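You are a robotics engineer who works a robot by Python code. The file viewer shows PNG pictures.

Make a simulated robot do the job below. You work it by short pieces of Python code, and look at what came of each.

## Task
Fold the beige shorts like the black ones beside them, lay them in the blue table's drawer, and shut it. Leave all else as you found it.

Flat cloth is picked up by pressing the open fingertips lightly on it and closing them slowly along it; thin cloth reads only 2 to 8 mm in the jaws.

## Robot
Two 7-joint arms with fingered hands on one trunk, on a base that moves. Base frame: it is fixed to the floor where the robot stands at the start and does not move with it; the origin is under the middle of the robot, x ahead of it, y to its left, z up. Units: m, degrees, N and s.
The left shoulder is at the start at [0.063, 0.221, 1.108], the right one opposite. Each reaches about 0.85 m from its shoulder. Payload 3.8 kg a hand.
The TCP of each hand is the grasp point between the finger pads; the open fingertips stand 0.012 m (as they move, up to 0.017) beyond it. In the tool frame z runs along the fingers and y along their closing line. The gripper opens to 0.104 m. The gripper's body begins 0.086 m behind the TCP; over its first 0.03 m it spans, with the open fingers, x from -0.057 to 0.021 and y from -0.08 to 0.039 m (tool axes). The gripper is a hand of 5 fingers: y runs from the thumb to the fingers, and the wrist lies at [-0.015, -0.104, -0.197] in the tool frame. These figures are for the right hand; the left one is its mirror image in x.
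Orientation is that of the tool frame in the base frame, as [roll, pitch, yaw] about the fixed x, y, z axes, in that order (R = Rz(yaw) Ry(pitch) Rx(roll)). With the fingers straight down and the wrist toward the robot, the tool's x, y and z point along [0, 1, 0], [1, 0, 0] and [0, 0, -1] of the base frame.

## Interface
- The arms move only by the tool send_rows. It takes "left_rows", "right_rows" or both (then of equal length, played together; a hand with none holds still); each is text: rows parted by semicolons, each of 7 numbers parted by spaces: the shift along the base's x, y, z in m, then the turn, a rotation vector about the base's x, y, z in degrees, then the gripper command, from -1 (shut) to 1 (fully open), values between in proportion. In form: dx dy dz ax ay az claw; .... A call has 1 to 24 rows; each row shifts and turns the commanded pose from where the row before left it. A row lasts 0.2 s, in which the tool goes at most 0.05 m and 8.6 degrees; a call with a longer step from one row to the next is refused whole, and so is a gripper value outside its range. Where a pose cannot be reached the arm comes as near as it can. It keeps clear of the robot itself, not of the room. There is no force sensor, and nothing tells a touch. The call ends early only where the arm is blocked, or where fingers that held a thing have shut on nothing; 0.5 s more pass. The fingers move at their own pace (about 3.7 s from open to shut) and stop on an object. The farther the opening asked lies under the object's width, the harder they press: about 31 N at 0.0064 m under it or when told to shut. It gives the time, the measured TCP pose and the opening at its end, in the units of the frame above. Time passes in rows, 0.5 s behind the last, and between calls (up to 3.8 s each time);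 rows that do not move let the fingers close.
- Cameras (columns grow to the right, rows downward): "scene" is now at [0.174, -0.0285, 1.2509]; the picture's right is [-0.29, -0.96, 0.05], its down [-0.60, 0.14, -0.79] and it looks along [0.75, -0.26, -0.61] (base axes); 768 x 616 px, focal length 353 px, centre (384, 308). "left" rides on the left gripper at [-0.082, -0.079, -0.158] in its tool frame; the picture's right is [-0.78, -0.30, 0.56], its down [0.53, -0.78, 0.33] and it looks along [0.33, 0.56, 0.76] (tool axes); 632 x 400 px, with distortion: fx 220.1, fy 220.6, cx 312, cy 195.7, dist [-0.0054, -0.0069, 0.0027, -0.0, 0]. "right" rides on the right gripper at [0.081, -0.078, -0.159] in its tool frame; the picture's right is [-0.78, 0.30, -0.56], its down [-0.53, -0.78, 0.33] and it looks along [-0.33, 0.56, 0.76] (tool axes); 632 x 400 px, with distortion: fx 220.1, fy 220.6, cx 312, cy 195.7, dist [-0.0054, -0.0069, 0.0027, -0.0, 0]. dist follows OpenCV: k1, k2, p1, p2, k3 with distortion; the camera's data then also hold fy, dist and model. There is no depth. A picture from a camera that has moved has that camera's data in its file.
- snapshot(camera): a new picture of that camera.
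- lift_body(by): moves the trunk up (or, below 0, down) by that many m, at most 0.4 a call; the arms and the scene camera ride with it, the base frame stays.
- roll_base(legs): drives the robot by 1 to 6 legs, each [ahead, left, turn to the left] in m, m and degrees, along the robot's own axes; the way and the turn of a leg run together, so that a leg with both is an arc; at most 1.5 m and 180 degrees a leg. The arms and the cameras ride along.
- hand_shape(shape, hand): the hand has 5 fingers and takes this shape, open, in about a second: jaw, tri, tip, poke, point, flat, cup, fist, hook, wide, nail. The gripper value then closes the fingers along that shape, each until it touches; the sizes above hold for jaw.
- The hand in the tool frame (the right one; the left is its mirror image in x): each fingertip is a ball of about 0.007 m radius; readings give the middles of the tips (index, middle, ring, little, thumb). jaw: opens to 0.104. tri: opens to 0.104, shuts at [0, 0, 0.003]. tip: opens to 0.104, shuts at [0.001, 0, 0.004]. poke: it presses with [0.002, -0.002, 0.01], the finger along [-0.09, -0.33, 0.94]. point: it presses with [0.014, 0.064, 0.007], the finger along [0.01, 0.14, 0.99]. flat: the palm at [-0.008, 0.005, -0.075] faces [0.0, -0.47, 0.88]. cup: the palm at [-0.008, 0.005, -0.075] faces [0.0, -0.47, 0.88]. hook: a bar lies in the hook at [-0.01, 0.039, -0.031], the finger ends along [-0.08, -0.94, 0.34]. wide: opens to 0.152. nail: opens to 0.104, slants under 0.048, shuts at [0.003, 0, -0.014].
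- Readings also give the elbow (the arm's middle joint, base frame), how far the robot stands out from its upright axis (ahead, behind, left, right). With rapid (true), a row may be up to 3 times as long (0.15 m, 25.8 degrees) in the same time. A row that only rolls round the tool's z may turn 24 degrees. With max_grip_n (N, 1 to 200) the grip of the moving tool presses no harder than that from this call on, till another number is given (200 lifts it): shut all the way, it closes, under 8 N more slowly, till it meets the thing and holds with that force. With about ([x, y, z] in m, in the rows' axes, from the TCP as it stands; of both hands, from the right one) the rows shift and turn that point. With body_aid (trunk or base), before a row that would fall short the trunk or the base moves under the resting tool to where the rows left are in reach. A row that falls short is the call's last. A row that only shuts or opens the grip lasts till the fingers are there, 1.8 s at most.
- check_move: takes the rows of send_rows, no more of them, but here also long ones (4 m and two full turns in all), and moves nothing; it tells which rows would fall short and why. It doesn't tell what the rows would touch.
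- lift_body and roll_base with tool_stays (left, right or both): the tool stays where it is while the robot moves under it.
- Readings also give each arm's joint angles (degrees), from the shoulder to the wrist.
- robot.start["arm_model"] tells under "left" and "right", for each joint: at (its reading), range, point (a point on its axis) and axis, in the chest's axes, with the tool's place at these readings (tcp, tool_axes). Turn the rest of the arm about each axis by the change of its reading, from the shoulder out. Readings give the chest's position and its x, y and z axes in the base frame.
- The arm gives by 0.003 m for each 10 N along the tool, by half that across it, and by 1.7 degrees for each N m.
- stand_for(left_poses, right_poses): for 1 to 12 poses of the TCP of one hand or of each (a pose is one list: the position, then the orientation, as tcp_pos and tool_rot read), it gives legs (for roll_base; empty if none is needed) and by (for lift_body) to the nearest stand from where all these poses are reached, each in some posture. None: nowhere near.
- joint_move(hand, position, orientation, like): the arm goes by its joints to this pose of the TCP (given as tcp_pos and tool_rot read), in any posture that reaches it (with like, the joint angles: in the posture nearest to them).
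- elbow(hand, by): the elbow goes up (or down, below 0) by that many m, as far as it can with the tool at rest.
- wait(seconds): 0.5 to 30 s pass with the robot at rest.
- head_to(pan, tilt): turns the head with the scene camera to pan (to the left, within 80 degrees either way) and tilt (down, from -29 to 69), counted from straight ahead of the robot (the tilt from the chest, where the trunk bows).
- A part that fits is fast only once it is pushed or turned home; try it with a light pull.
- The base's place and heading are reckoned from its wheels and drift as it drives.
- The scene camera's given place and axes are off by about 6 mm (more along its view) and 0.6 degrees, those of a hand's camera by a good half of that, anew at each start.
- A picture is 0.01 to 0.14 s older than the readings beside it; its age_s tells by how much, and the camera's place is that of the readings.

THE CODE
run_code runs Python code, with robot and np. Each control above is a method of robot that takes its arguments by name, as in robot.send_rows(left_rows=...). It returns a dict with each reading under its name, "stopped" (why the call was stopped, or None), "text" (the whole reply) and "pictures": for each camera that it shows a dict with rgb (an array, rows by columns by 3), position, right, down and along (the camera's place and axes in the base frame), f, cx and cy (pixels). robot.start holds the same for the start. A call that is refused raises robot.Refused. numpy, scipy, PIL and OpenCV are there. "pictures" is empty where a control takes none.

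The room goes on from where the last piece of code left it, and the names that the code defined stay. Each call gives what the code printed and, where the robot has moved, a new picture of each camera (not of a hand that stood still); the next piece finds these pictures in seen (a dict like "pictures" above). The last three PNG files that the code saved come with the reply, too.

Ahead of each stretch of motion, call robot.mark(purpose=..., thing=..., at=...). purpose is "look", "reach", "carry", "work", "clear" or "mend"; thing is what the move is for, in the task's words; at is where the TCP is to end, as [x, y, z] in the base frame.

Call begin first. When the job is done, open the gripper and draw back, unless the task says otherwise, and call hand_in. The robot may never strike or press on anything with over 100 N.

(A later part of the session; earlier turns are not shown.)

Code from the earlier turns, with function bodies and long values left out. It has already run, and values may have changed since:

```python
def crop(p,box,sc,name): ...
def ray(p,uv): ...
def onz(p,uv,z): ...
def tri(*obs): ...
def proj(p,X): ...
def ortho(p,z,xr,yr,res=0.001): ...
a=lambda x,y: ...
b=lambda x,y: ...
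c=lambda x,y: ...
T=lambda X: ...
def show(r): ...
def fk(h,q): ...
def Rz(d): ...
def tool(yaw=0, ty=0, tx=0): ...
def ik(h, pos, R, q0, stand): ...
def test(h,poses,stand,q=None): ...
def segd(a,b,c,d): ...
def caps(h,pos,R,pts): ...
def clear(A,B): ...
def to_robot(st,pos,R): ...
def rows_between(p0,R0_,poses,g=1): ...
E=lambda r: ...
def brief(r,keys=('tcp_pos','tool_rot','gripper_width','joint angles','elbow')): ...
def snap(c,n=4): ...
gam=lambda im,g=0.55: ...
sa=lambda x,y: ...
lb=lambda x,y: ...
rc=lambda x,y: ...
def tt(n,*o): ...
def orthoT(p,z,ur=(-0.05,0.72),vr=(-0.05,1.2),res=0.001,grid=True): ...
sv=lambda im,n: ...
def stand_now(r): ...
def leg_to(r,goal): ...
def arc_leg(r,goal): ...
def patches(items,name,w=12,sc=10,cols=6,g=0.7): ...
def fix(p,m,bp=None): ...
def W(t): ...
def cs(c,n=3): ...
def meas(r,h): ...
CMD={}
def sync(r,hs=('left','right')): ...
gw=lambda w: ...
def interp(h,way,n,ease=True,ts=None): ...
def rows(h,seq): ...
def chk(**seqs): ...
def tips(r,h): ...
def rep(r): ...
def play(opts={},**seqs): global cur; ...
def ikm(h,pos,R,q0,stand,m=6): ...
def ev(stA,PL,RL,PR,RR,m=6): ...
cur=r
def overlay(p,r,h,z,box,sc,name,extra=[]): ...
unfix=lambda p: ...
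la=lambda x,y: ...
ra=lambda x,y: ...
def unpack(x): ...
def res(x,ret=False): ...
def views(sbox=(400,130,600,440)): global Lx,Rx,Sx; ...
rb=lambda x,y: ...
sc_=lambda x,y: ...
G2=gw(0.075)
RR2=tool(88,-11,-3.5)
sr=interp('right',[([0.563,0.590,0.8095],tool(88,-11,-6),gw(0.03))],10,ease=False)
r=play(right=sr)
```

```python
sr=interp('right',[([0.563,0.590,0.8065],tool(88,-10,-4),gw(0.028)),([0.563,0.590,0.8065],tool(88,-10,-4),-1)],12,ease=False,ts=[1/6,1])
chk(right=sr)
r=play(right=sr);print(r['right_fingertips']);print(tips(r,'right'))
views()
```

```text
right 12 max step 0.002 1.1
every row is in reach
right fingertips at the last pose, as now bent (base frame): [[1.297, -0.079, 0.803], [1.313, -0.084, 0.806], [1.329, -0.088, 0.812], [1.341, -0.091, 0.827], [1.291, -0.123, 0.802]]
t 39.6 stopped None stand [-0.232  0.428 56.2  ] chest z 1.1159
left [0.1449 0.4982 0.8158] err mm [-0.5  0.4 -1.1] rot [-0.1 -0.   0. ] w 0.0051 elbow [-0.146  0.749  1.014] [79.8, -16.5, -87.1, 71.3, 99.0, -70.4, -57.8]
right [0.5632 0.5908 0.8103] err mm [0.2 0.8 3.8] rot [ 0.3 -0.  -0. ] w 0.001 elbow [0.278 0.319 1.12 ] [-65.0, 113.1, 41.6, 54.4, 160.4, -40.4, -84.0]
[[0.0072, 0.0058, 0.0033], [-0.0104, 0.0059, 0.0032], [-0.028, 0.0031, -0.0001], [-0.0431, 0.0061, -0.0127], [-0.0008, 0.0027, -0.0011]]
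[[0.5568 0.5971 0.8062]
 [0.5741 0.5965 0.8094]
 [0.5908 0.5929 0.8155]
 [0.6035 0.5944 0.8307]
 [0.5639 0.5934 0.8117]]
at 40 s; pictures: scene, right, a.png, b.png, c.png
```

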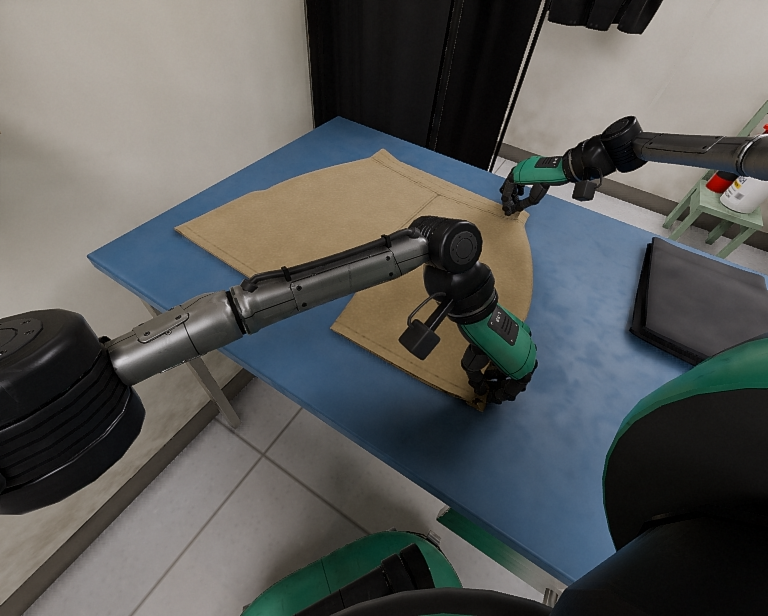

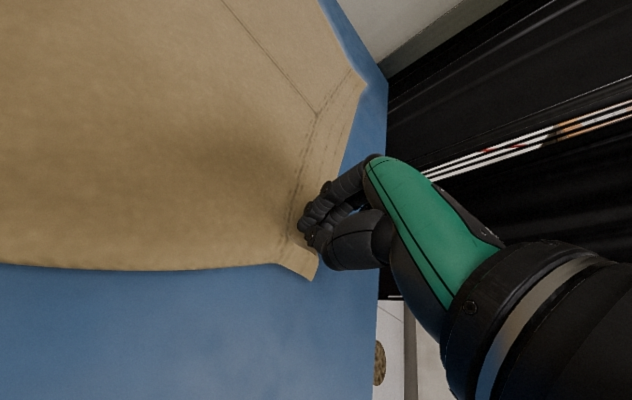

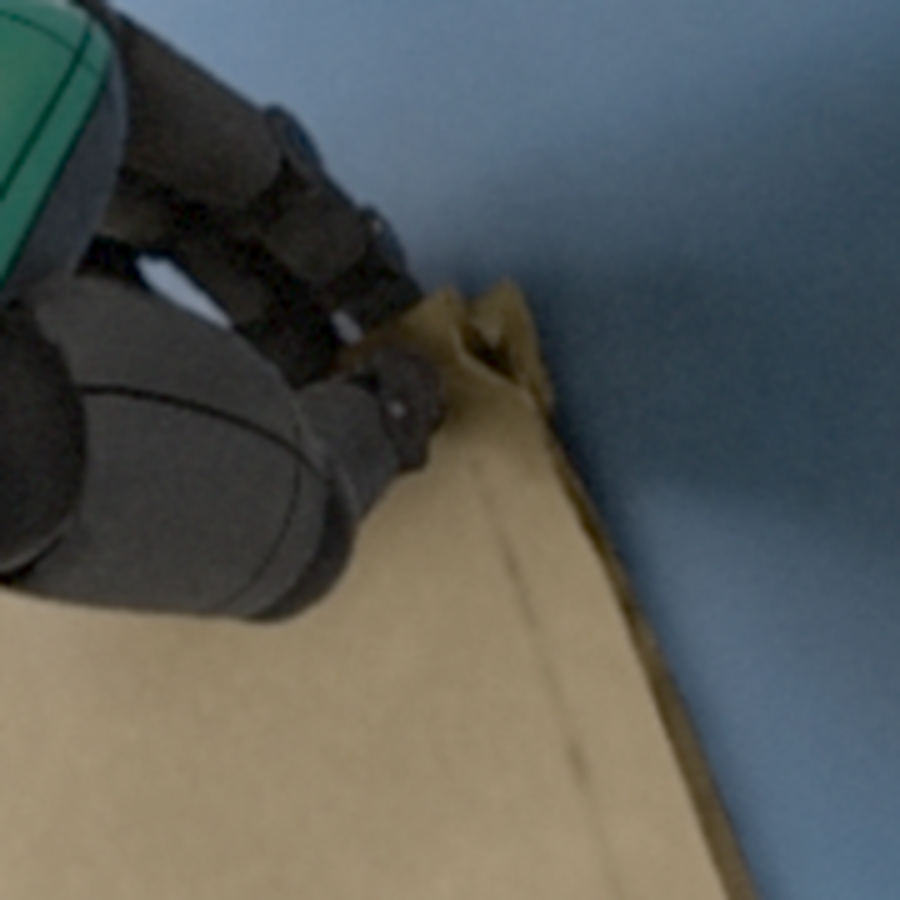

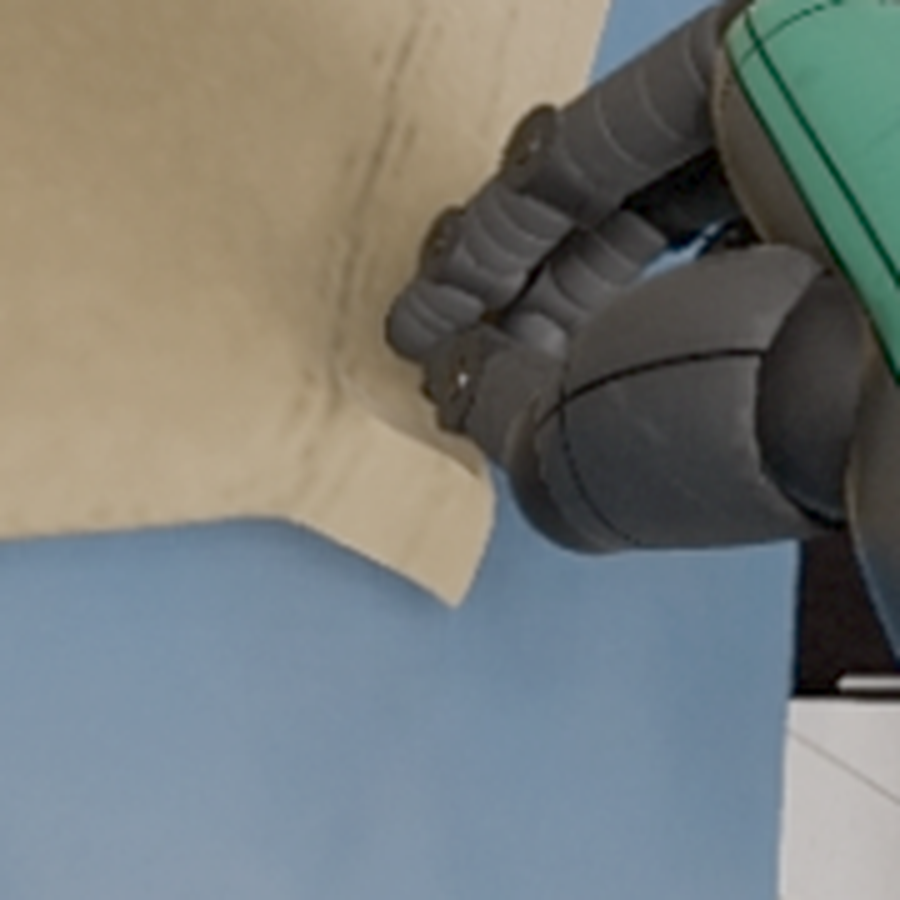

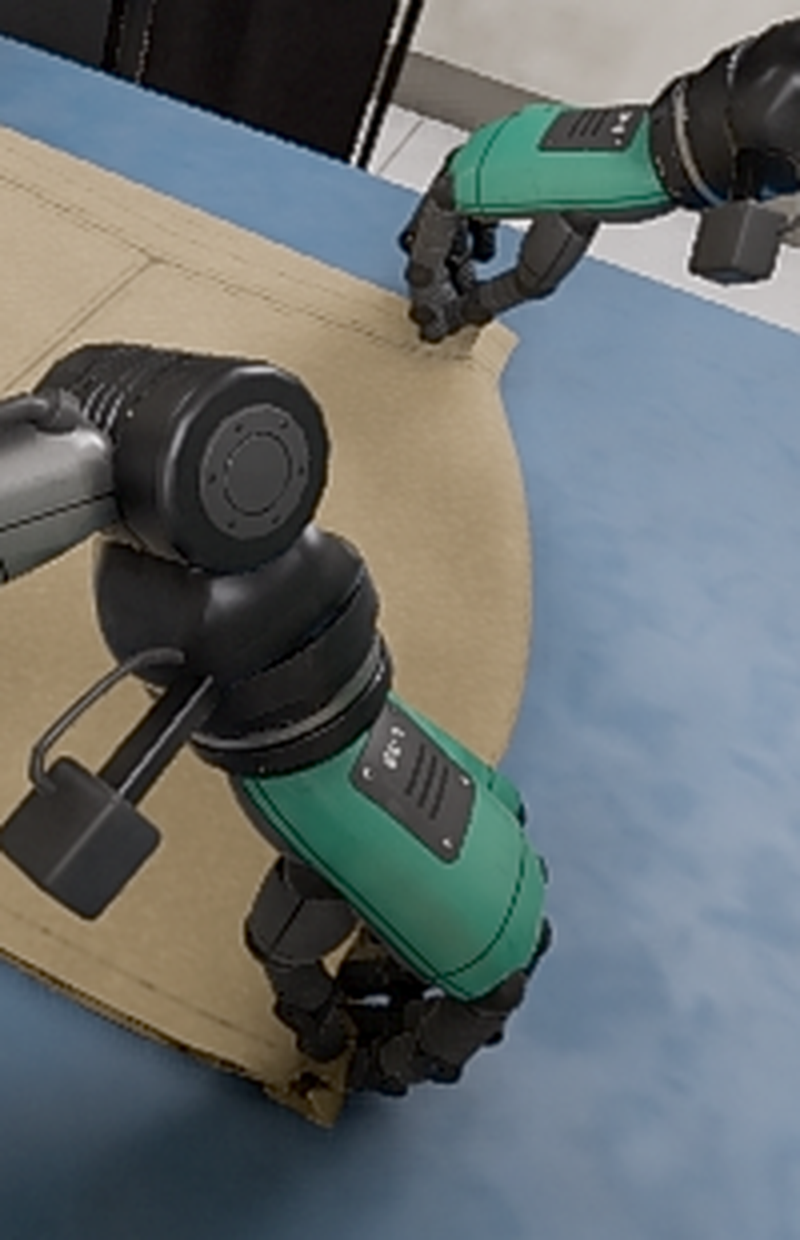

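```python
st=tuple(stand_now(cur));qr=np.array(cur['right_joint angles']);ql=np.array(cur['left_joint angles'])
sv(orthoT(Sx,0.807),'a.png')
for yw,ty,tx in [(88,-10,-25),(88,-20,-25),(75,-10,-25),(75,-10,-18)]:
  q=qr
  for pos in ([0.50,0.52,0.85],[0.40,0.45,0.84],[0.38,0.52,0.825],[0.47,0.56,0.825],[0.55,0.60,0.825]):
    q,e,ea,pts=ikm('right',pos,tool(yw,ty,tx),q,st,2);print(yw,ty,tx,pos,'%.3f %.1f'%(e,ea),q.round(0),pts[3].round(2))
R3_=tool(85,-12,-25)
sr=interp('right',[([0.555,0.585,0.84],tool(88,-10,-6),-0.6),([0.40,0.45,0.85],R3_,gw(0.06)),([0.40,0.46,0.825],R3_,gw(0.06)),([0.40,0.54,0.825],R3_,gw(0.06)),([0.55,0.595,0.825],R3_,gw(0.06))],24)
chk(right=sr)
```

```text
88 -10 -25 [0.5, 0.52, 0.85] 0.000 0.0 [-59.  80.  53.  80. 157. -43. -97.] [0.22 0.18 1.08]
88 -10 -25 [0.4, 0.45, 0.84] 0.000 0.0 [-64.  54.  62. 104. 141. -44. -91.] [0.12 0.1  1.05]
88 -10 -25 [0.38, 0.52, 0.825] 0.000 0.0 [-64.  61.  56. 110. 140. -31. -87.] [0.15 0.12 1.06]
88 -10 -25 [0.47, 0.56, 0.825] 0.000 0.0 [-56.  81.  46.  87. 159. -34. -99.] [0.22 0.18 1.08]
88 -10 -25 [0.55, 0.6, 0.825] 0.028 5.4 [-64.  96.  53.  72. 162. -35. -94.] [0.26 0.24 1.11]
88 -20 -25 [0.5, 0.52, 0.85] 0.000 0.0 [ -59.   75.   54.   87.  153.  -36. -104.] [0.2  0.16 1.07]
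88 -20 -25 [0.4, 0.45, 0.84] 0.000 0.0 [-64.  50.  61. 109. 138. -38. -99.] [0.1  0.09 1.05]
88 -20 -25 [0.38, 0.52, 0.825] 0.000 0.0 [-64.  58.  55. 114. 135. -25. -93.] [0.13 0.11 1.06]
88 -20 -25 [0.47, 0.56, 0.825] 0.000 0.0 [ -50.   76.   42.   93.  150.  -28. -102.] [0.21 0.17 1.06]
88 -20 -25 [0.55, 0.6, 0.825] 0.023 4.6 [ -64.   94.   53.   76.  162.  -29. -103.] [0.25 0.23 1.1 ]
75 -10 -25 [0.5, 0.52, 0.85] 0.000 0.0 [-64.  74.  59.  92. 145. -27. -82.] [0.2  0.16 1.08]
75 -10 -25 [0.4, 0.45, 0.84] 0.000 0.0 [-64.  48.  61. 113. 128. -31. -75.] [0.09 0.09 1.05]
75 -10 -25 [0.38, 0.52, 0.825] 0.000 0.0 [-64.  56.  55. 118. 115. -18. -60.] [0.13 0.11 1.05]
75 -10 -25 [0.47, 0.56, 0.825] 0.000 0.0 [-46.  72.  41.  97. 129. -21. -69.] [0.2  0.16 1.05]
75 -10 -25 [0.55, 0.6, 0.825] 0.013 2.7 [-64.  94.  51.  78. 162. -21. -88.] [0.25 0.24 1.1 ]
75 -10 -18 [0.5, 0.52, 0.85] 0.000 0.0 [-64.  75.  62.  93. 125. -29. -61.] [0.2  0.16 1.08]
75 -10 -18 [0.4, 0.45, 0.84] 0.000 0.0 [-64.  50.  64. 116. 111. -34. -57.] [0.1  0.09 1.05]
75 -10 -18 [0.38, 0.52, 0.825] 0.000 0.0 [-64.  59.  58. 120.  93. -24. -35.] [0.14 0.11 1.06]
75 -10 -18 [0.47, 0.56, 0.825] 0.000 0.0 [-53.  77.  48.  98. 112. -23. -48.] [0.21 0.17 1.07]
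75 -10 -18 [0.55, 0.6, 0.825] 0.000 0.0 [-64.  98.  49.  73. 157. -23. -80.] [0.26 0.26 1.11]
right 24 max step 0.033 2.5
every row is in reach
right fingertips at the last pose, as now bent (base frame): [[1.281, -0.084, 0.823], [1.298, -0.09, 0.826], [1.311, -0.1, 0.831], [1.322, -0.107, 0.846], [1.286, -0.093, 0.825]]
at 40 s; pictures: scene, a.png
```

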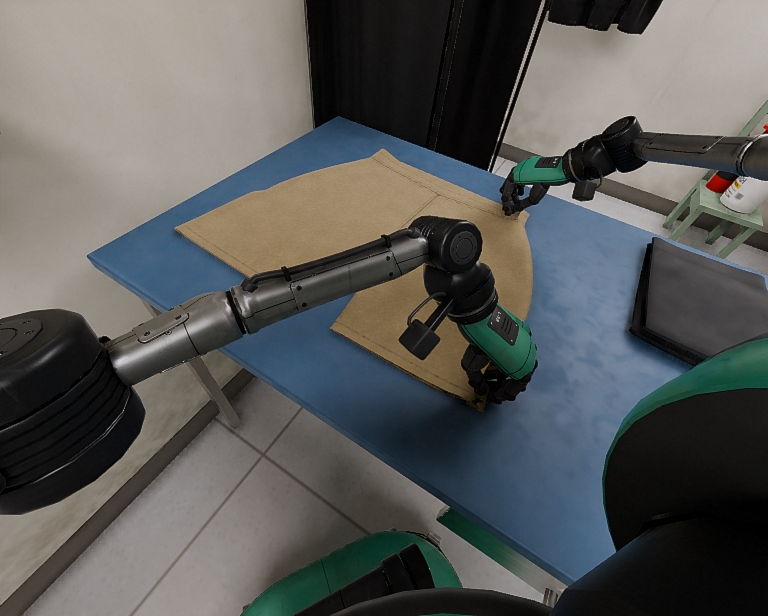

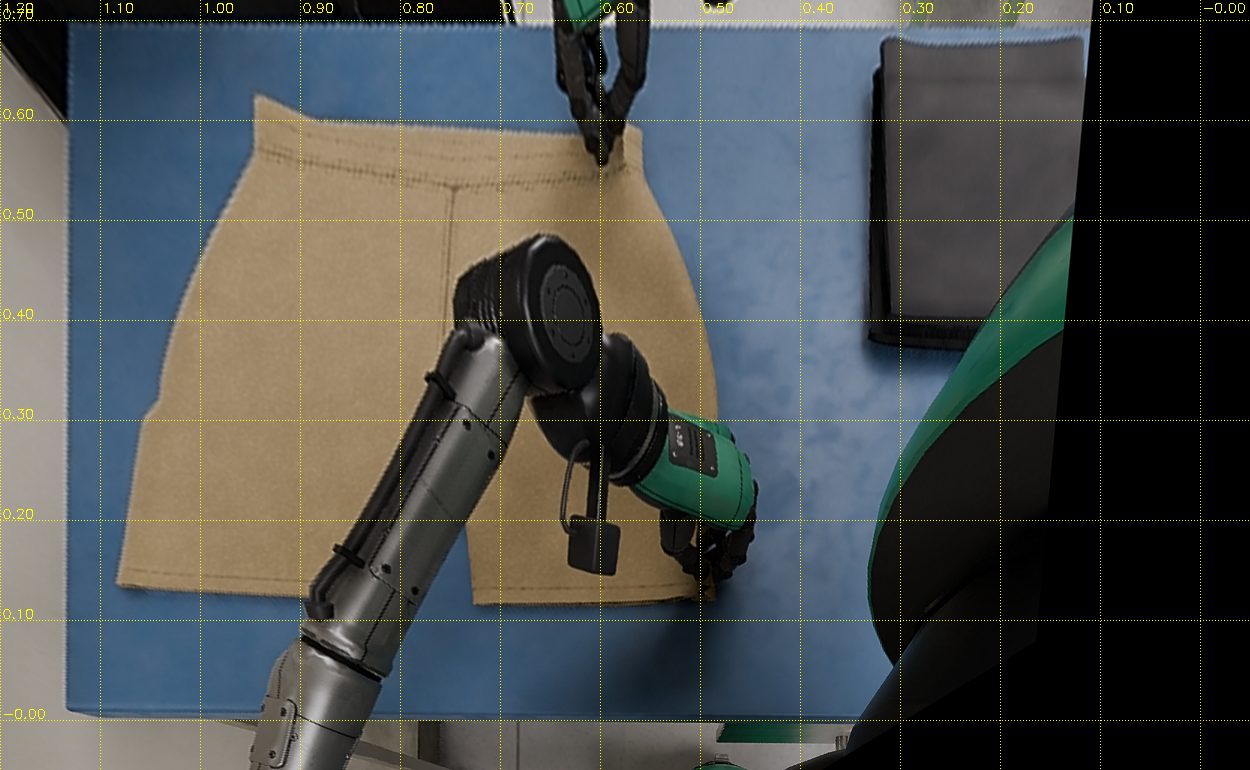

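```python
RLc=CMD['left'][1]
sl=interp('left',[([0.146,0.505,0.86],RLc,-1),([0.146,0.53,0.94],tool(-84,0,-6),-1)],9)
sr=interp('right',[([0.56,0.588,0.835],tool(88,-10,-5),-1),([0.555,0.58,0.85],tool(88,-10,-6),-1)],9)
chk(left=sl,right=sr)
robot.mark(purpose="work",thing="beige shorts",at=W([0.146,0.53,0.94]).round(3).tolist())
r=play(left=sl,right=sr)
views((300,100,640,440))
```

```text
left 9 max step 0.018 1.3
right 9 max step 0.006 0.3
every row is in reach
left fingertips at the last pose, as now bent (base frame): [[0.871, -0.062, 0.936], [0.888, -0.061, 0.936], [0.904, -0.06, 0.939], [0.918, -0.062, 0.951], [0.877, -0.051, 0.939]]
right fingertips at the last pose, as now bent (base frame): [[1.282, -0.1, 0.845], [1.299, -0.106, 0.849], [1.313, -0.114, 0.854], [1.325, -0.117, 0.87], [1.287, -0.109, 0.85]]
t 42.0 stopped None stand [-0.232  0.428 56.2  ] chest z 1.1148
left [0.1466 0.5305 0.9382] err mm [ 0.6  0.5 -1.8] rot [ 0.2 -0.1  0.1] w 0.001 elbow [-0.153  0.787  1.105] [99.7, -10.8, -86.1, 74.1, 124.2, -70.0, -60.6]
right [0.556  0.5795 0.8494] err mm [ 1.  -0.5 -0.6] rot [-0.2  0.   0.1] w 0.0 elbow [0.271 0.285 1.134] [-52.1, 107.0, 37.3, 62.2, 150.9, -41.9, -77.8]
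at 42 s; pictures: scene, right, left, a.png, b.png, c.png
```

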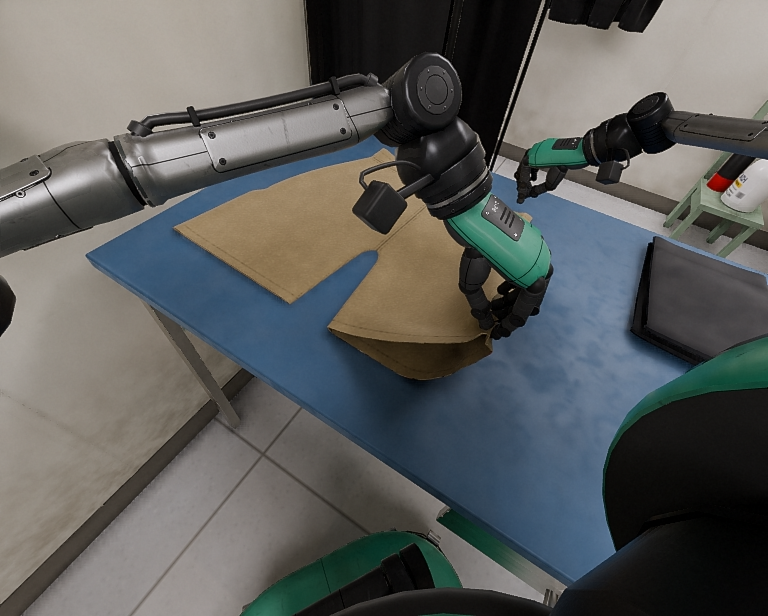

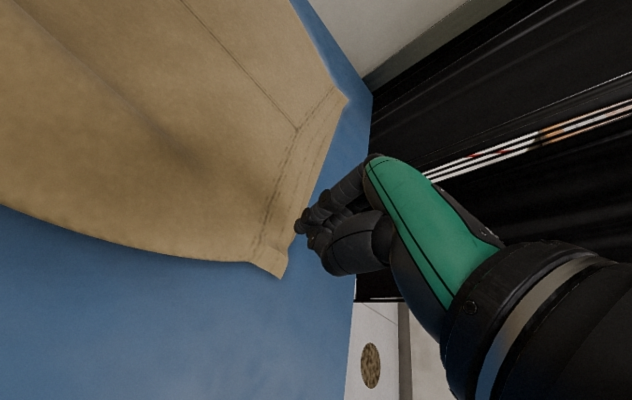

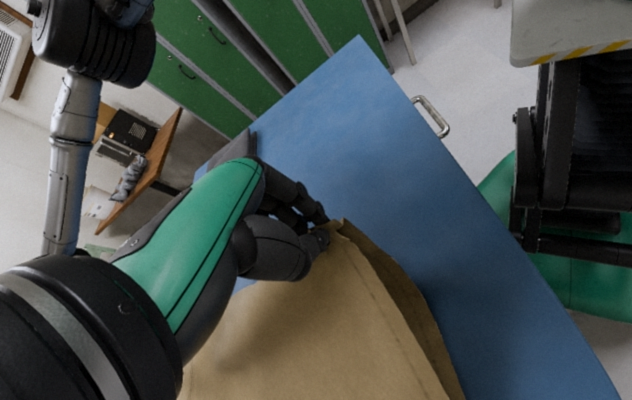

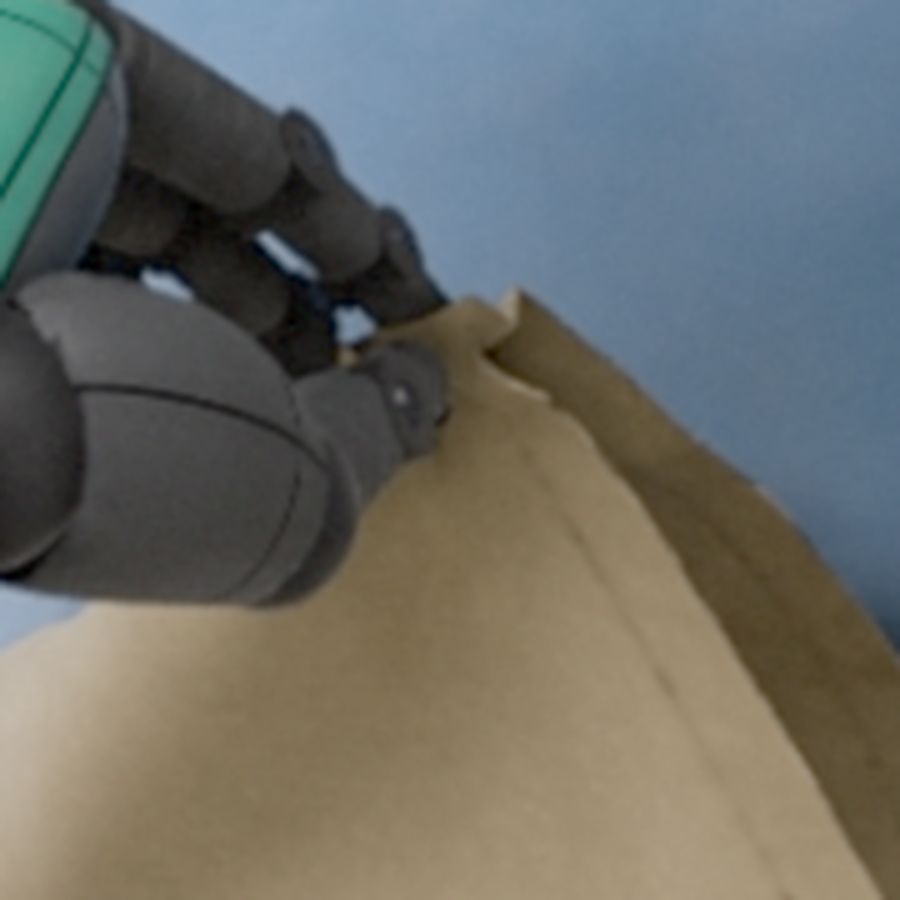

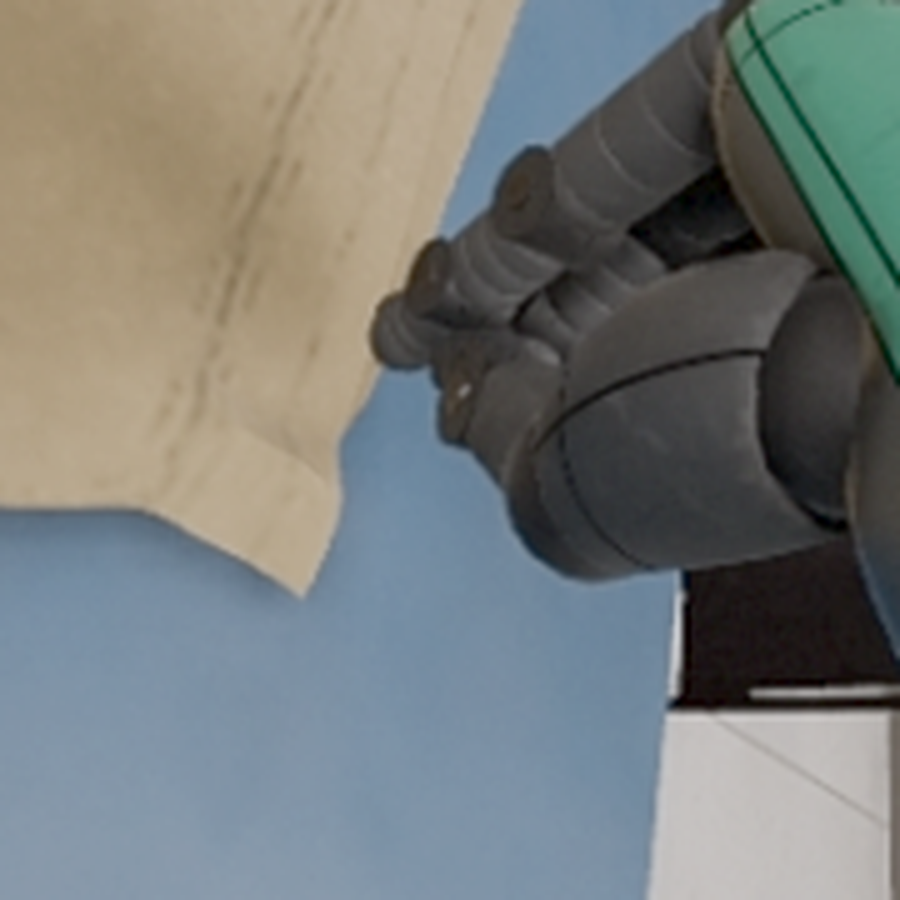

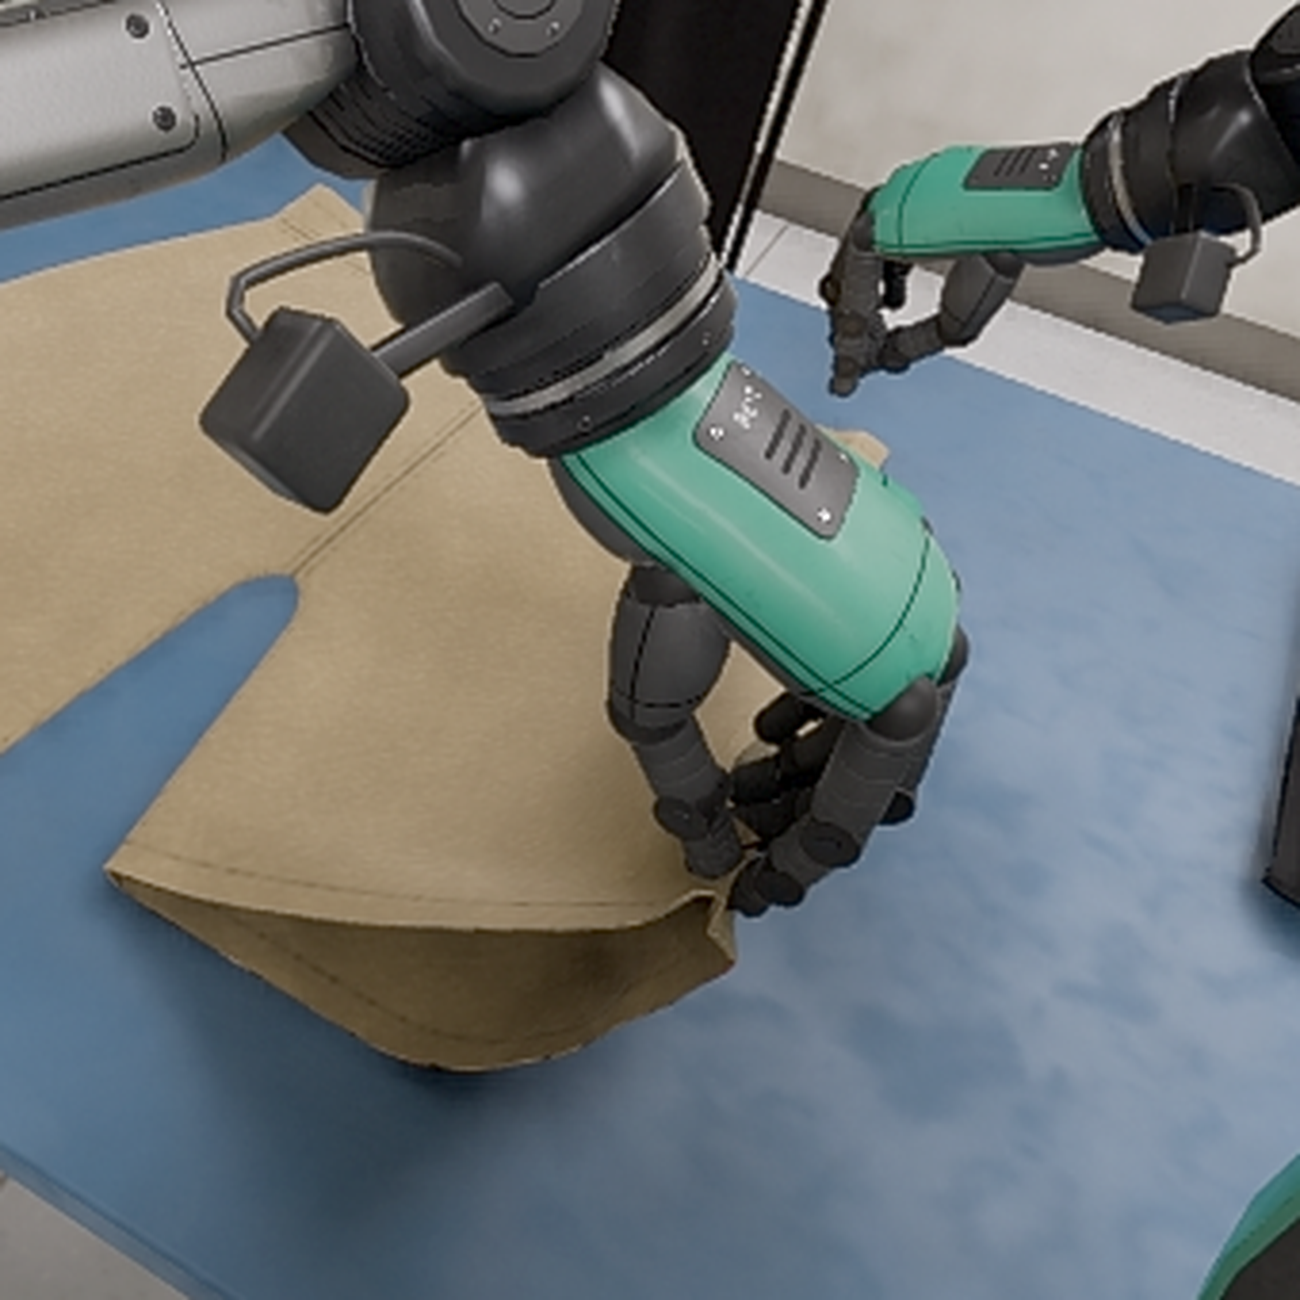

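```python
Sx,Rx=cs('scene',6),cs('right',6)
crop(gam(Sx['rgb'],.7),(500,185,560,245),16,'a.png');crop(gam(Rx['rgb'],.8),(220,220,320,300),12,'b.png')
s7=lambda x,y:(300+x/3.8235-.5,100+y/3.8235-.5)
tt('crest',(Rx,rb(335,470)),(Sx,s7(860,431)))
tt('corner',(Rx,rb(305,598)),(Sx,s7(888,455)))
for z in(0.807,0.815,0.822): print(z,[T(onz(Rx,rb(*q),z)) for q in((240,428),(335,470),(305,598),(148,510))])
sv(orthoT(Rx,0.807,(0.2,0.7),(0.35,0.95),0.0005),'c.png')
```

```text
crest [0.5585 0.567  0.8225] [0.0011, 0.0011]
corner [0.5704 0.5488 0.8081] [0.0012, 0.0012]
0.807 [array([0.5442, 0.5707, 0.807 ]), array([0.5685, 0.5735, 0.807 ]), array([0.5704, 0.548 , 0.807 ]), array([0.5326, 0.5487, 0.807 ])]
0.815 [array([0.5397, 0.5668, 0.815 ]), array([0.5629, 0.5696, 0.815 ]), array([0.5647, 0.5452, 0.815 ]), array([0.5286, 0.5459, 0.815 ])]
0.822 [array([0.5358, 0.5635, 0.822 ]), array([0.558 , 0.5662, 0.822 ]), array([0.5598, 0.5427, 0.822 ]), array([0.5251, 0.5434, 0.822 ])]
at 42 s; pictures: a.png, b.png, c.png
```

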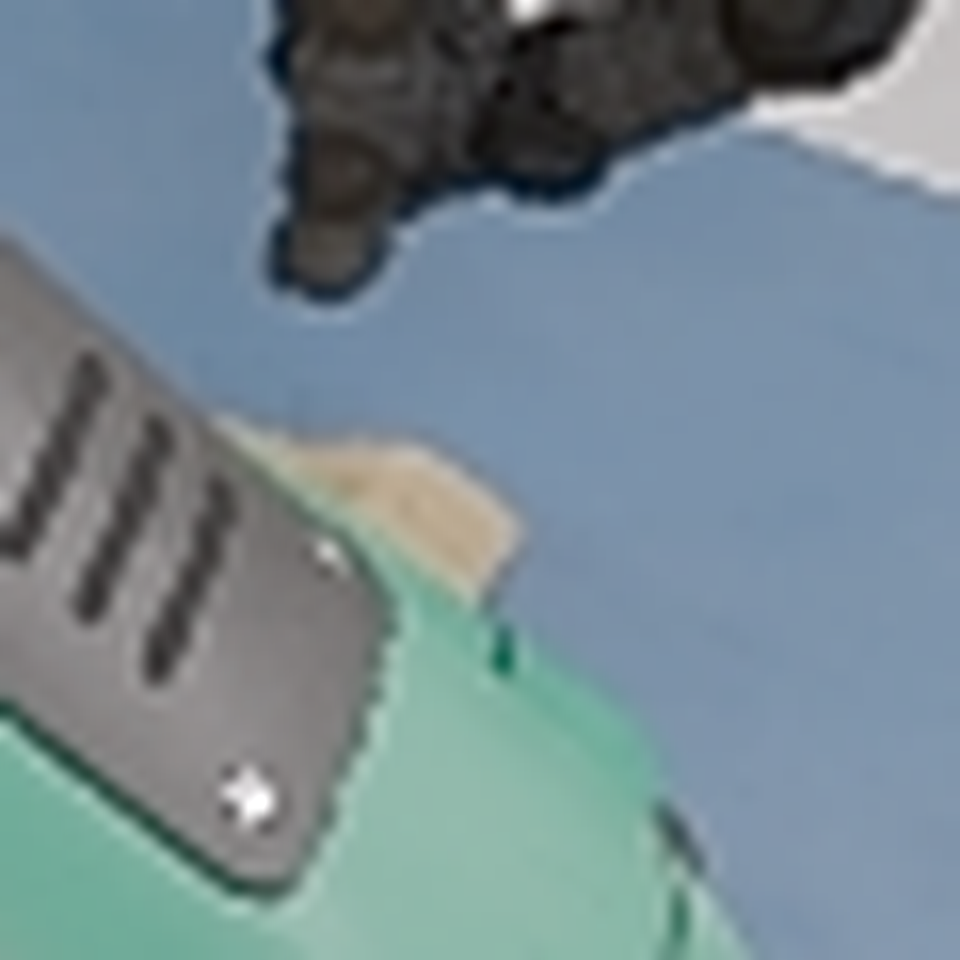

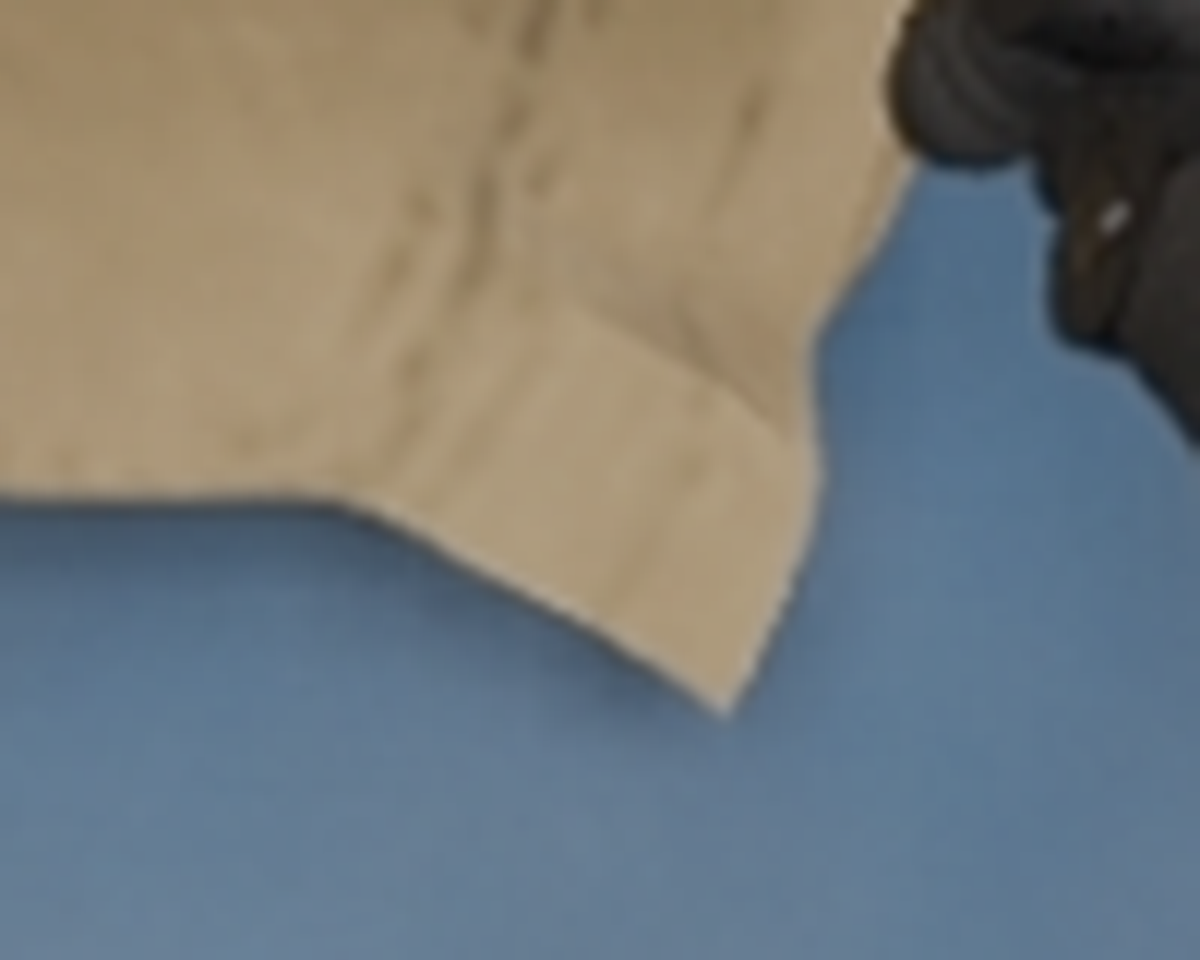

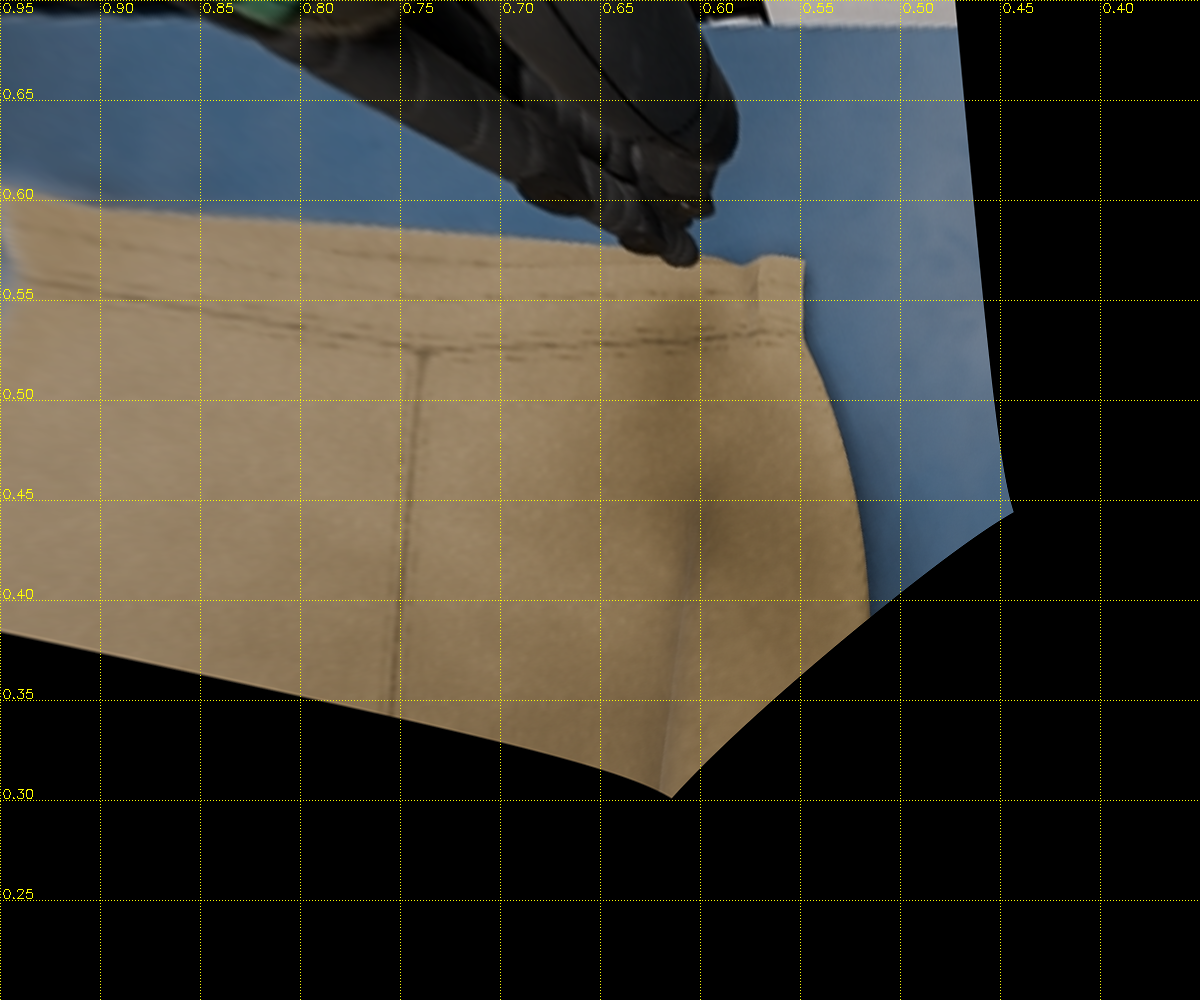

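```python
Rprev=Rx
R3_=tool(82,-10,-24);G3=gw(0.055)
sr=interp('right',[([0.53,0.55,0.868],tool(85,-10,-14),-0.45),([0.485,0.515,0.868],R3_,G3)],10)
chk(right=sr)
robot.mark(purpose="mend",thing="beige shorts",at=W([0.52,0.565,0.825]).round(3).tolist())
r=play(right=sr);print(tips(r,'right'))
Sx,Rx=cs('scene'),cs('right')
crop(gam(Rx['rgb'],.7),(60,100,420,360),3.5,'b.png')
```

```text
right 10 max step 0.012 2.3
every row is in reach
right fingertips at the last pose, as now bent (base frame): [[1.196, -0.145, 0.863], [1.214, -0.156, 0.867], [1.228, -0.161, 0.874], [1.238, -0.169, 0.888], [1.202, -0.152, 0.873]]
t 44.6 stopped None stand [-0.232  0.428 56.2  ] chest z 1.115
left [0.1465 0.5302 0.938 ] err mm [ 0.5  0.2 -2. ] rot [0.2 0.  0.1] w 0.001 elbow [-0.153  0.786  1.105] [99.6, -10.9, -86.1, 74.0, 124.2, -70.1, -60.6]
right [0.4859 0.5147 0.8678] err mm [ 0.9 -0.3 -0.2] rot [-0.  -0.2  0.1] w 0.0539 elbow [0.185 0.151 1.03 ] [-37.3, 66.9, 47.3, 91.4, 123.9, -42.8, -71.1]
[[0.483  0.5483 0.8769]
 [0.4992 0.5457 0.8795]
 [0.5148 0.5428 0.8863]
 [0.5258 0.5382 0.9014]
 [0.4842 0.4843 0.8509]]
at 45 s; pictures: scene, right, b.png
```

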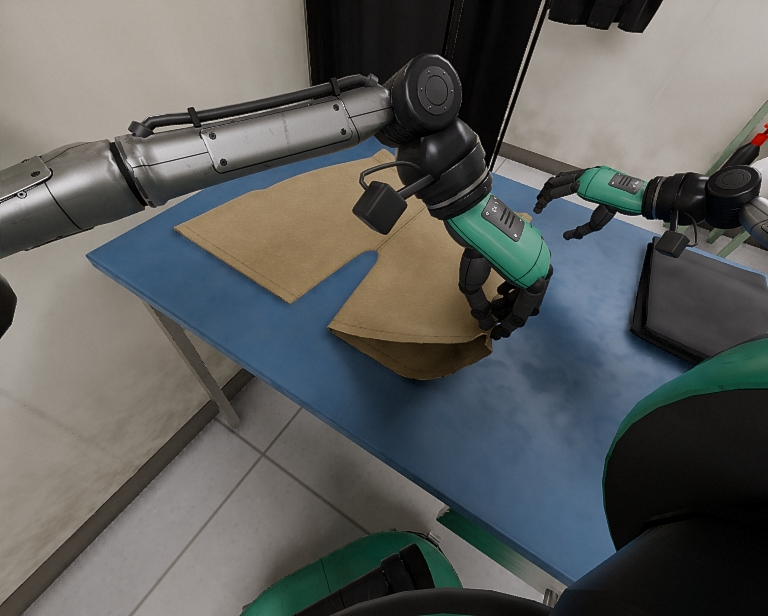

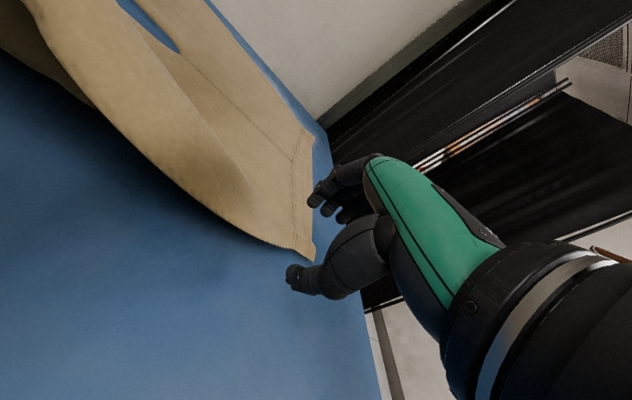

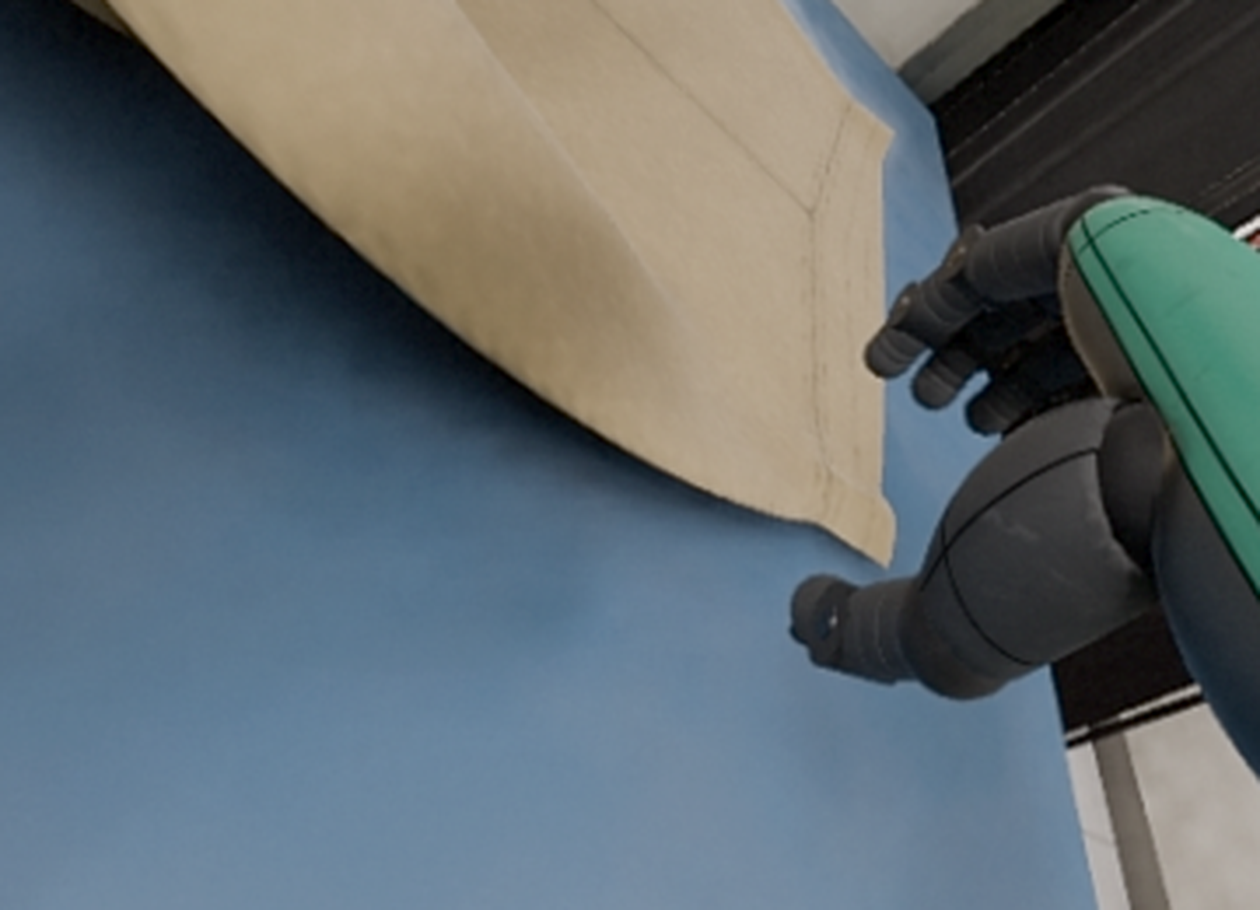

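```python
def beige(p):
    im=p['rgb'].astype(int);return (im[...,0]-im[...,2]>12)&(im[...,0]>45)
def lower_edge(p,xs,y0,y1):
    m=beige(p);out=[]
    for x in xs:
        ys=np.where(m[y0:y1,x])[0]
        if len(ys): out.append((x,y0+ys.max()+0.5))
    return out
e1=lower_edge(Rprev,range(0,281,2),100,300);e2=lower_edge(Rx,range(60,314,1),20,275)
for uv in e1[::8]:
    best=min(((tri((Rprev,uv),(Rx,w))) for w in e2),key=lambda t:t[1][0]+(0 if 0.78<t[0][2]<0.96 else 1))
    print(uv,T(best[0]),best[1])
```

```text
(0, np.float64(203.5)) [0.4006 0.5101 0.8383] [0.0002, 0.0002]
(16, np.float64(209.5)) [0.4056 0.5109 0.8365] [0.0002, 0.0002]
(32, np.float64(216.5)) [0.4117 0.5108 0.836 ] [0.0002, 0.0002]
(48, np.float64(221.5)) [0.4168 0.512  0.8345] [0.0, 0.0]
(64, np.float64(227.5)) [0.4226 0.5128 0.8325] [0.0001, 0.0001]
(80, np.float64(232.5)) [0.4287 0.5138 0.8317] [0.0002, 0.0002]
(96, np.float64(237.5)) [0.4354 0.5148 0.8303] [0.0, 0.0]
(112, np.float64(241.5)) [0.4419 0.5166 0.828 ] [0.0001, 0.0001]
(128, np.float64(245.5)) [0.4496 0.5182 0.8259] [0.0002, 0.0002]
(144, np.float64(249.5)) [0.4575 0.5201 0.8242] [0.0001, 0.0001]
(160, np.float64(252.5)) [0.4657 0.5227 0.8228] [0.0003, 0.0003]
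(176, np.float64(255.5)) [0.4751 0.5251 0.8216] [0.0, 0.0]
(192, np.float64(257.5)) [0.485  0.5288 0.8193] [0.0002, 0.0002]
(208, np.float64(259.5)) [0.4964 0.5325 0.8171] [0.0002, 0.0002]
(224, np.float64(261.5)) [0.5078 0.5368 0.8165] [0.0004, 0.0004]
(240, np.float64(260.5)) [0.5215 0.5442 0.8125] [0.0004, 0.0004]
(256, np.float64(265.5)) [0.5393 0.5479 0.8089] [0.0001, 0.0001]
(272, np.float64(273.5)) [0.5582 0.5481 0.8088] [0.0002, 0.0002]
at 45 s; pictures: none, as the robot has not moved
```

```python
R4_=tool(80,-10,-30)
sr=interp('right',[([0.455,0.517,0.835],R4_,G3),([0.455,0.535,0.8285],R4_,G3),([0.462,0.566,0.8285],R4_,G3),([0.515,0.586,0.8285],R4_,G3)],14,ease=False)
chk(right=sr)
r=play(right=sr);print(tips(r,'right'))
Sx,Rx=cs('scene'),cs('right')
crop(gam(Rx['rgb'],.7),(140,120,420,360),4.5,'b.png');crop(gam(Sx['rgb'],.7),(480,160,640,280),8,'a.png')
```

```text
right 14 max step 0.016 1.5
every row is in reach
right fingertips at the last pose, as now bent (base frame): [[1.254, -0.061, 0.841], [1.27, -0.068, 0.844], [1.283, -0.077, 0.85], [1.293, -0.085, 0.864], [1.24, -0.121, 0.809]]
t 47.9 stopped None stand [-0.232  0.428 56.2  ] chest z 1.1163
left [0.1466 0.5304 0.9379] err mm [ 0.6  0.4 -2.1] rot [0.2 0.  0.1] w 0.001 elbow [-0.154  0.786  1.105] [99.4, -10.9, -86.3, 73.9, 124.2, -70.0, -60.8]
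right [0.5155 0.5853 0.8281] err mm [ 0.5 -0.7 -0.4] rot [-0.1  0.2  0.1] w 0.055 elbow [0.218 0.205 1.006] [-1.8, 69.3, 8.5, 78.3, 133.3, -35.6, -82.5]
[[0.5131 0.6178 0.8405]
 [0.5296 0.6157 0.8441]
 [0.5455 0.6107 0.8496]
 [0.5555 0.6046 0.8642]
 [0.5144 0.5554 0.8077]]
at 48 s; pictures: scene, right, b.png, a.png
```

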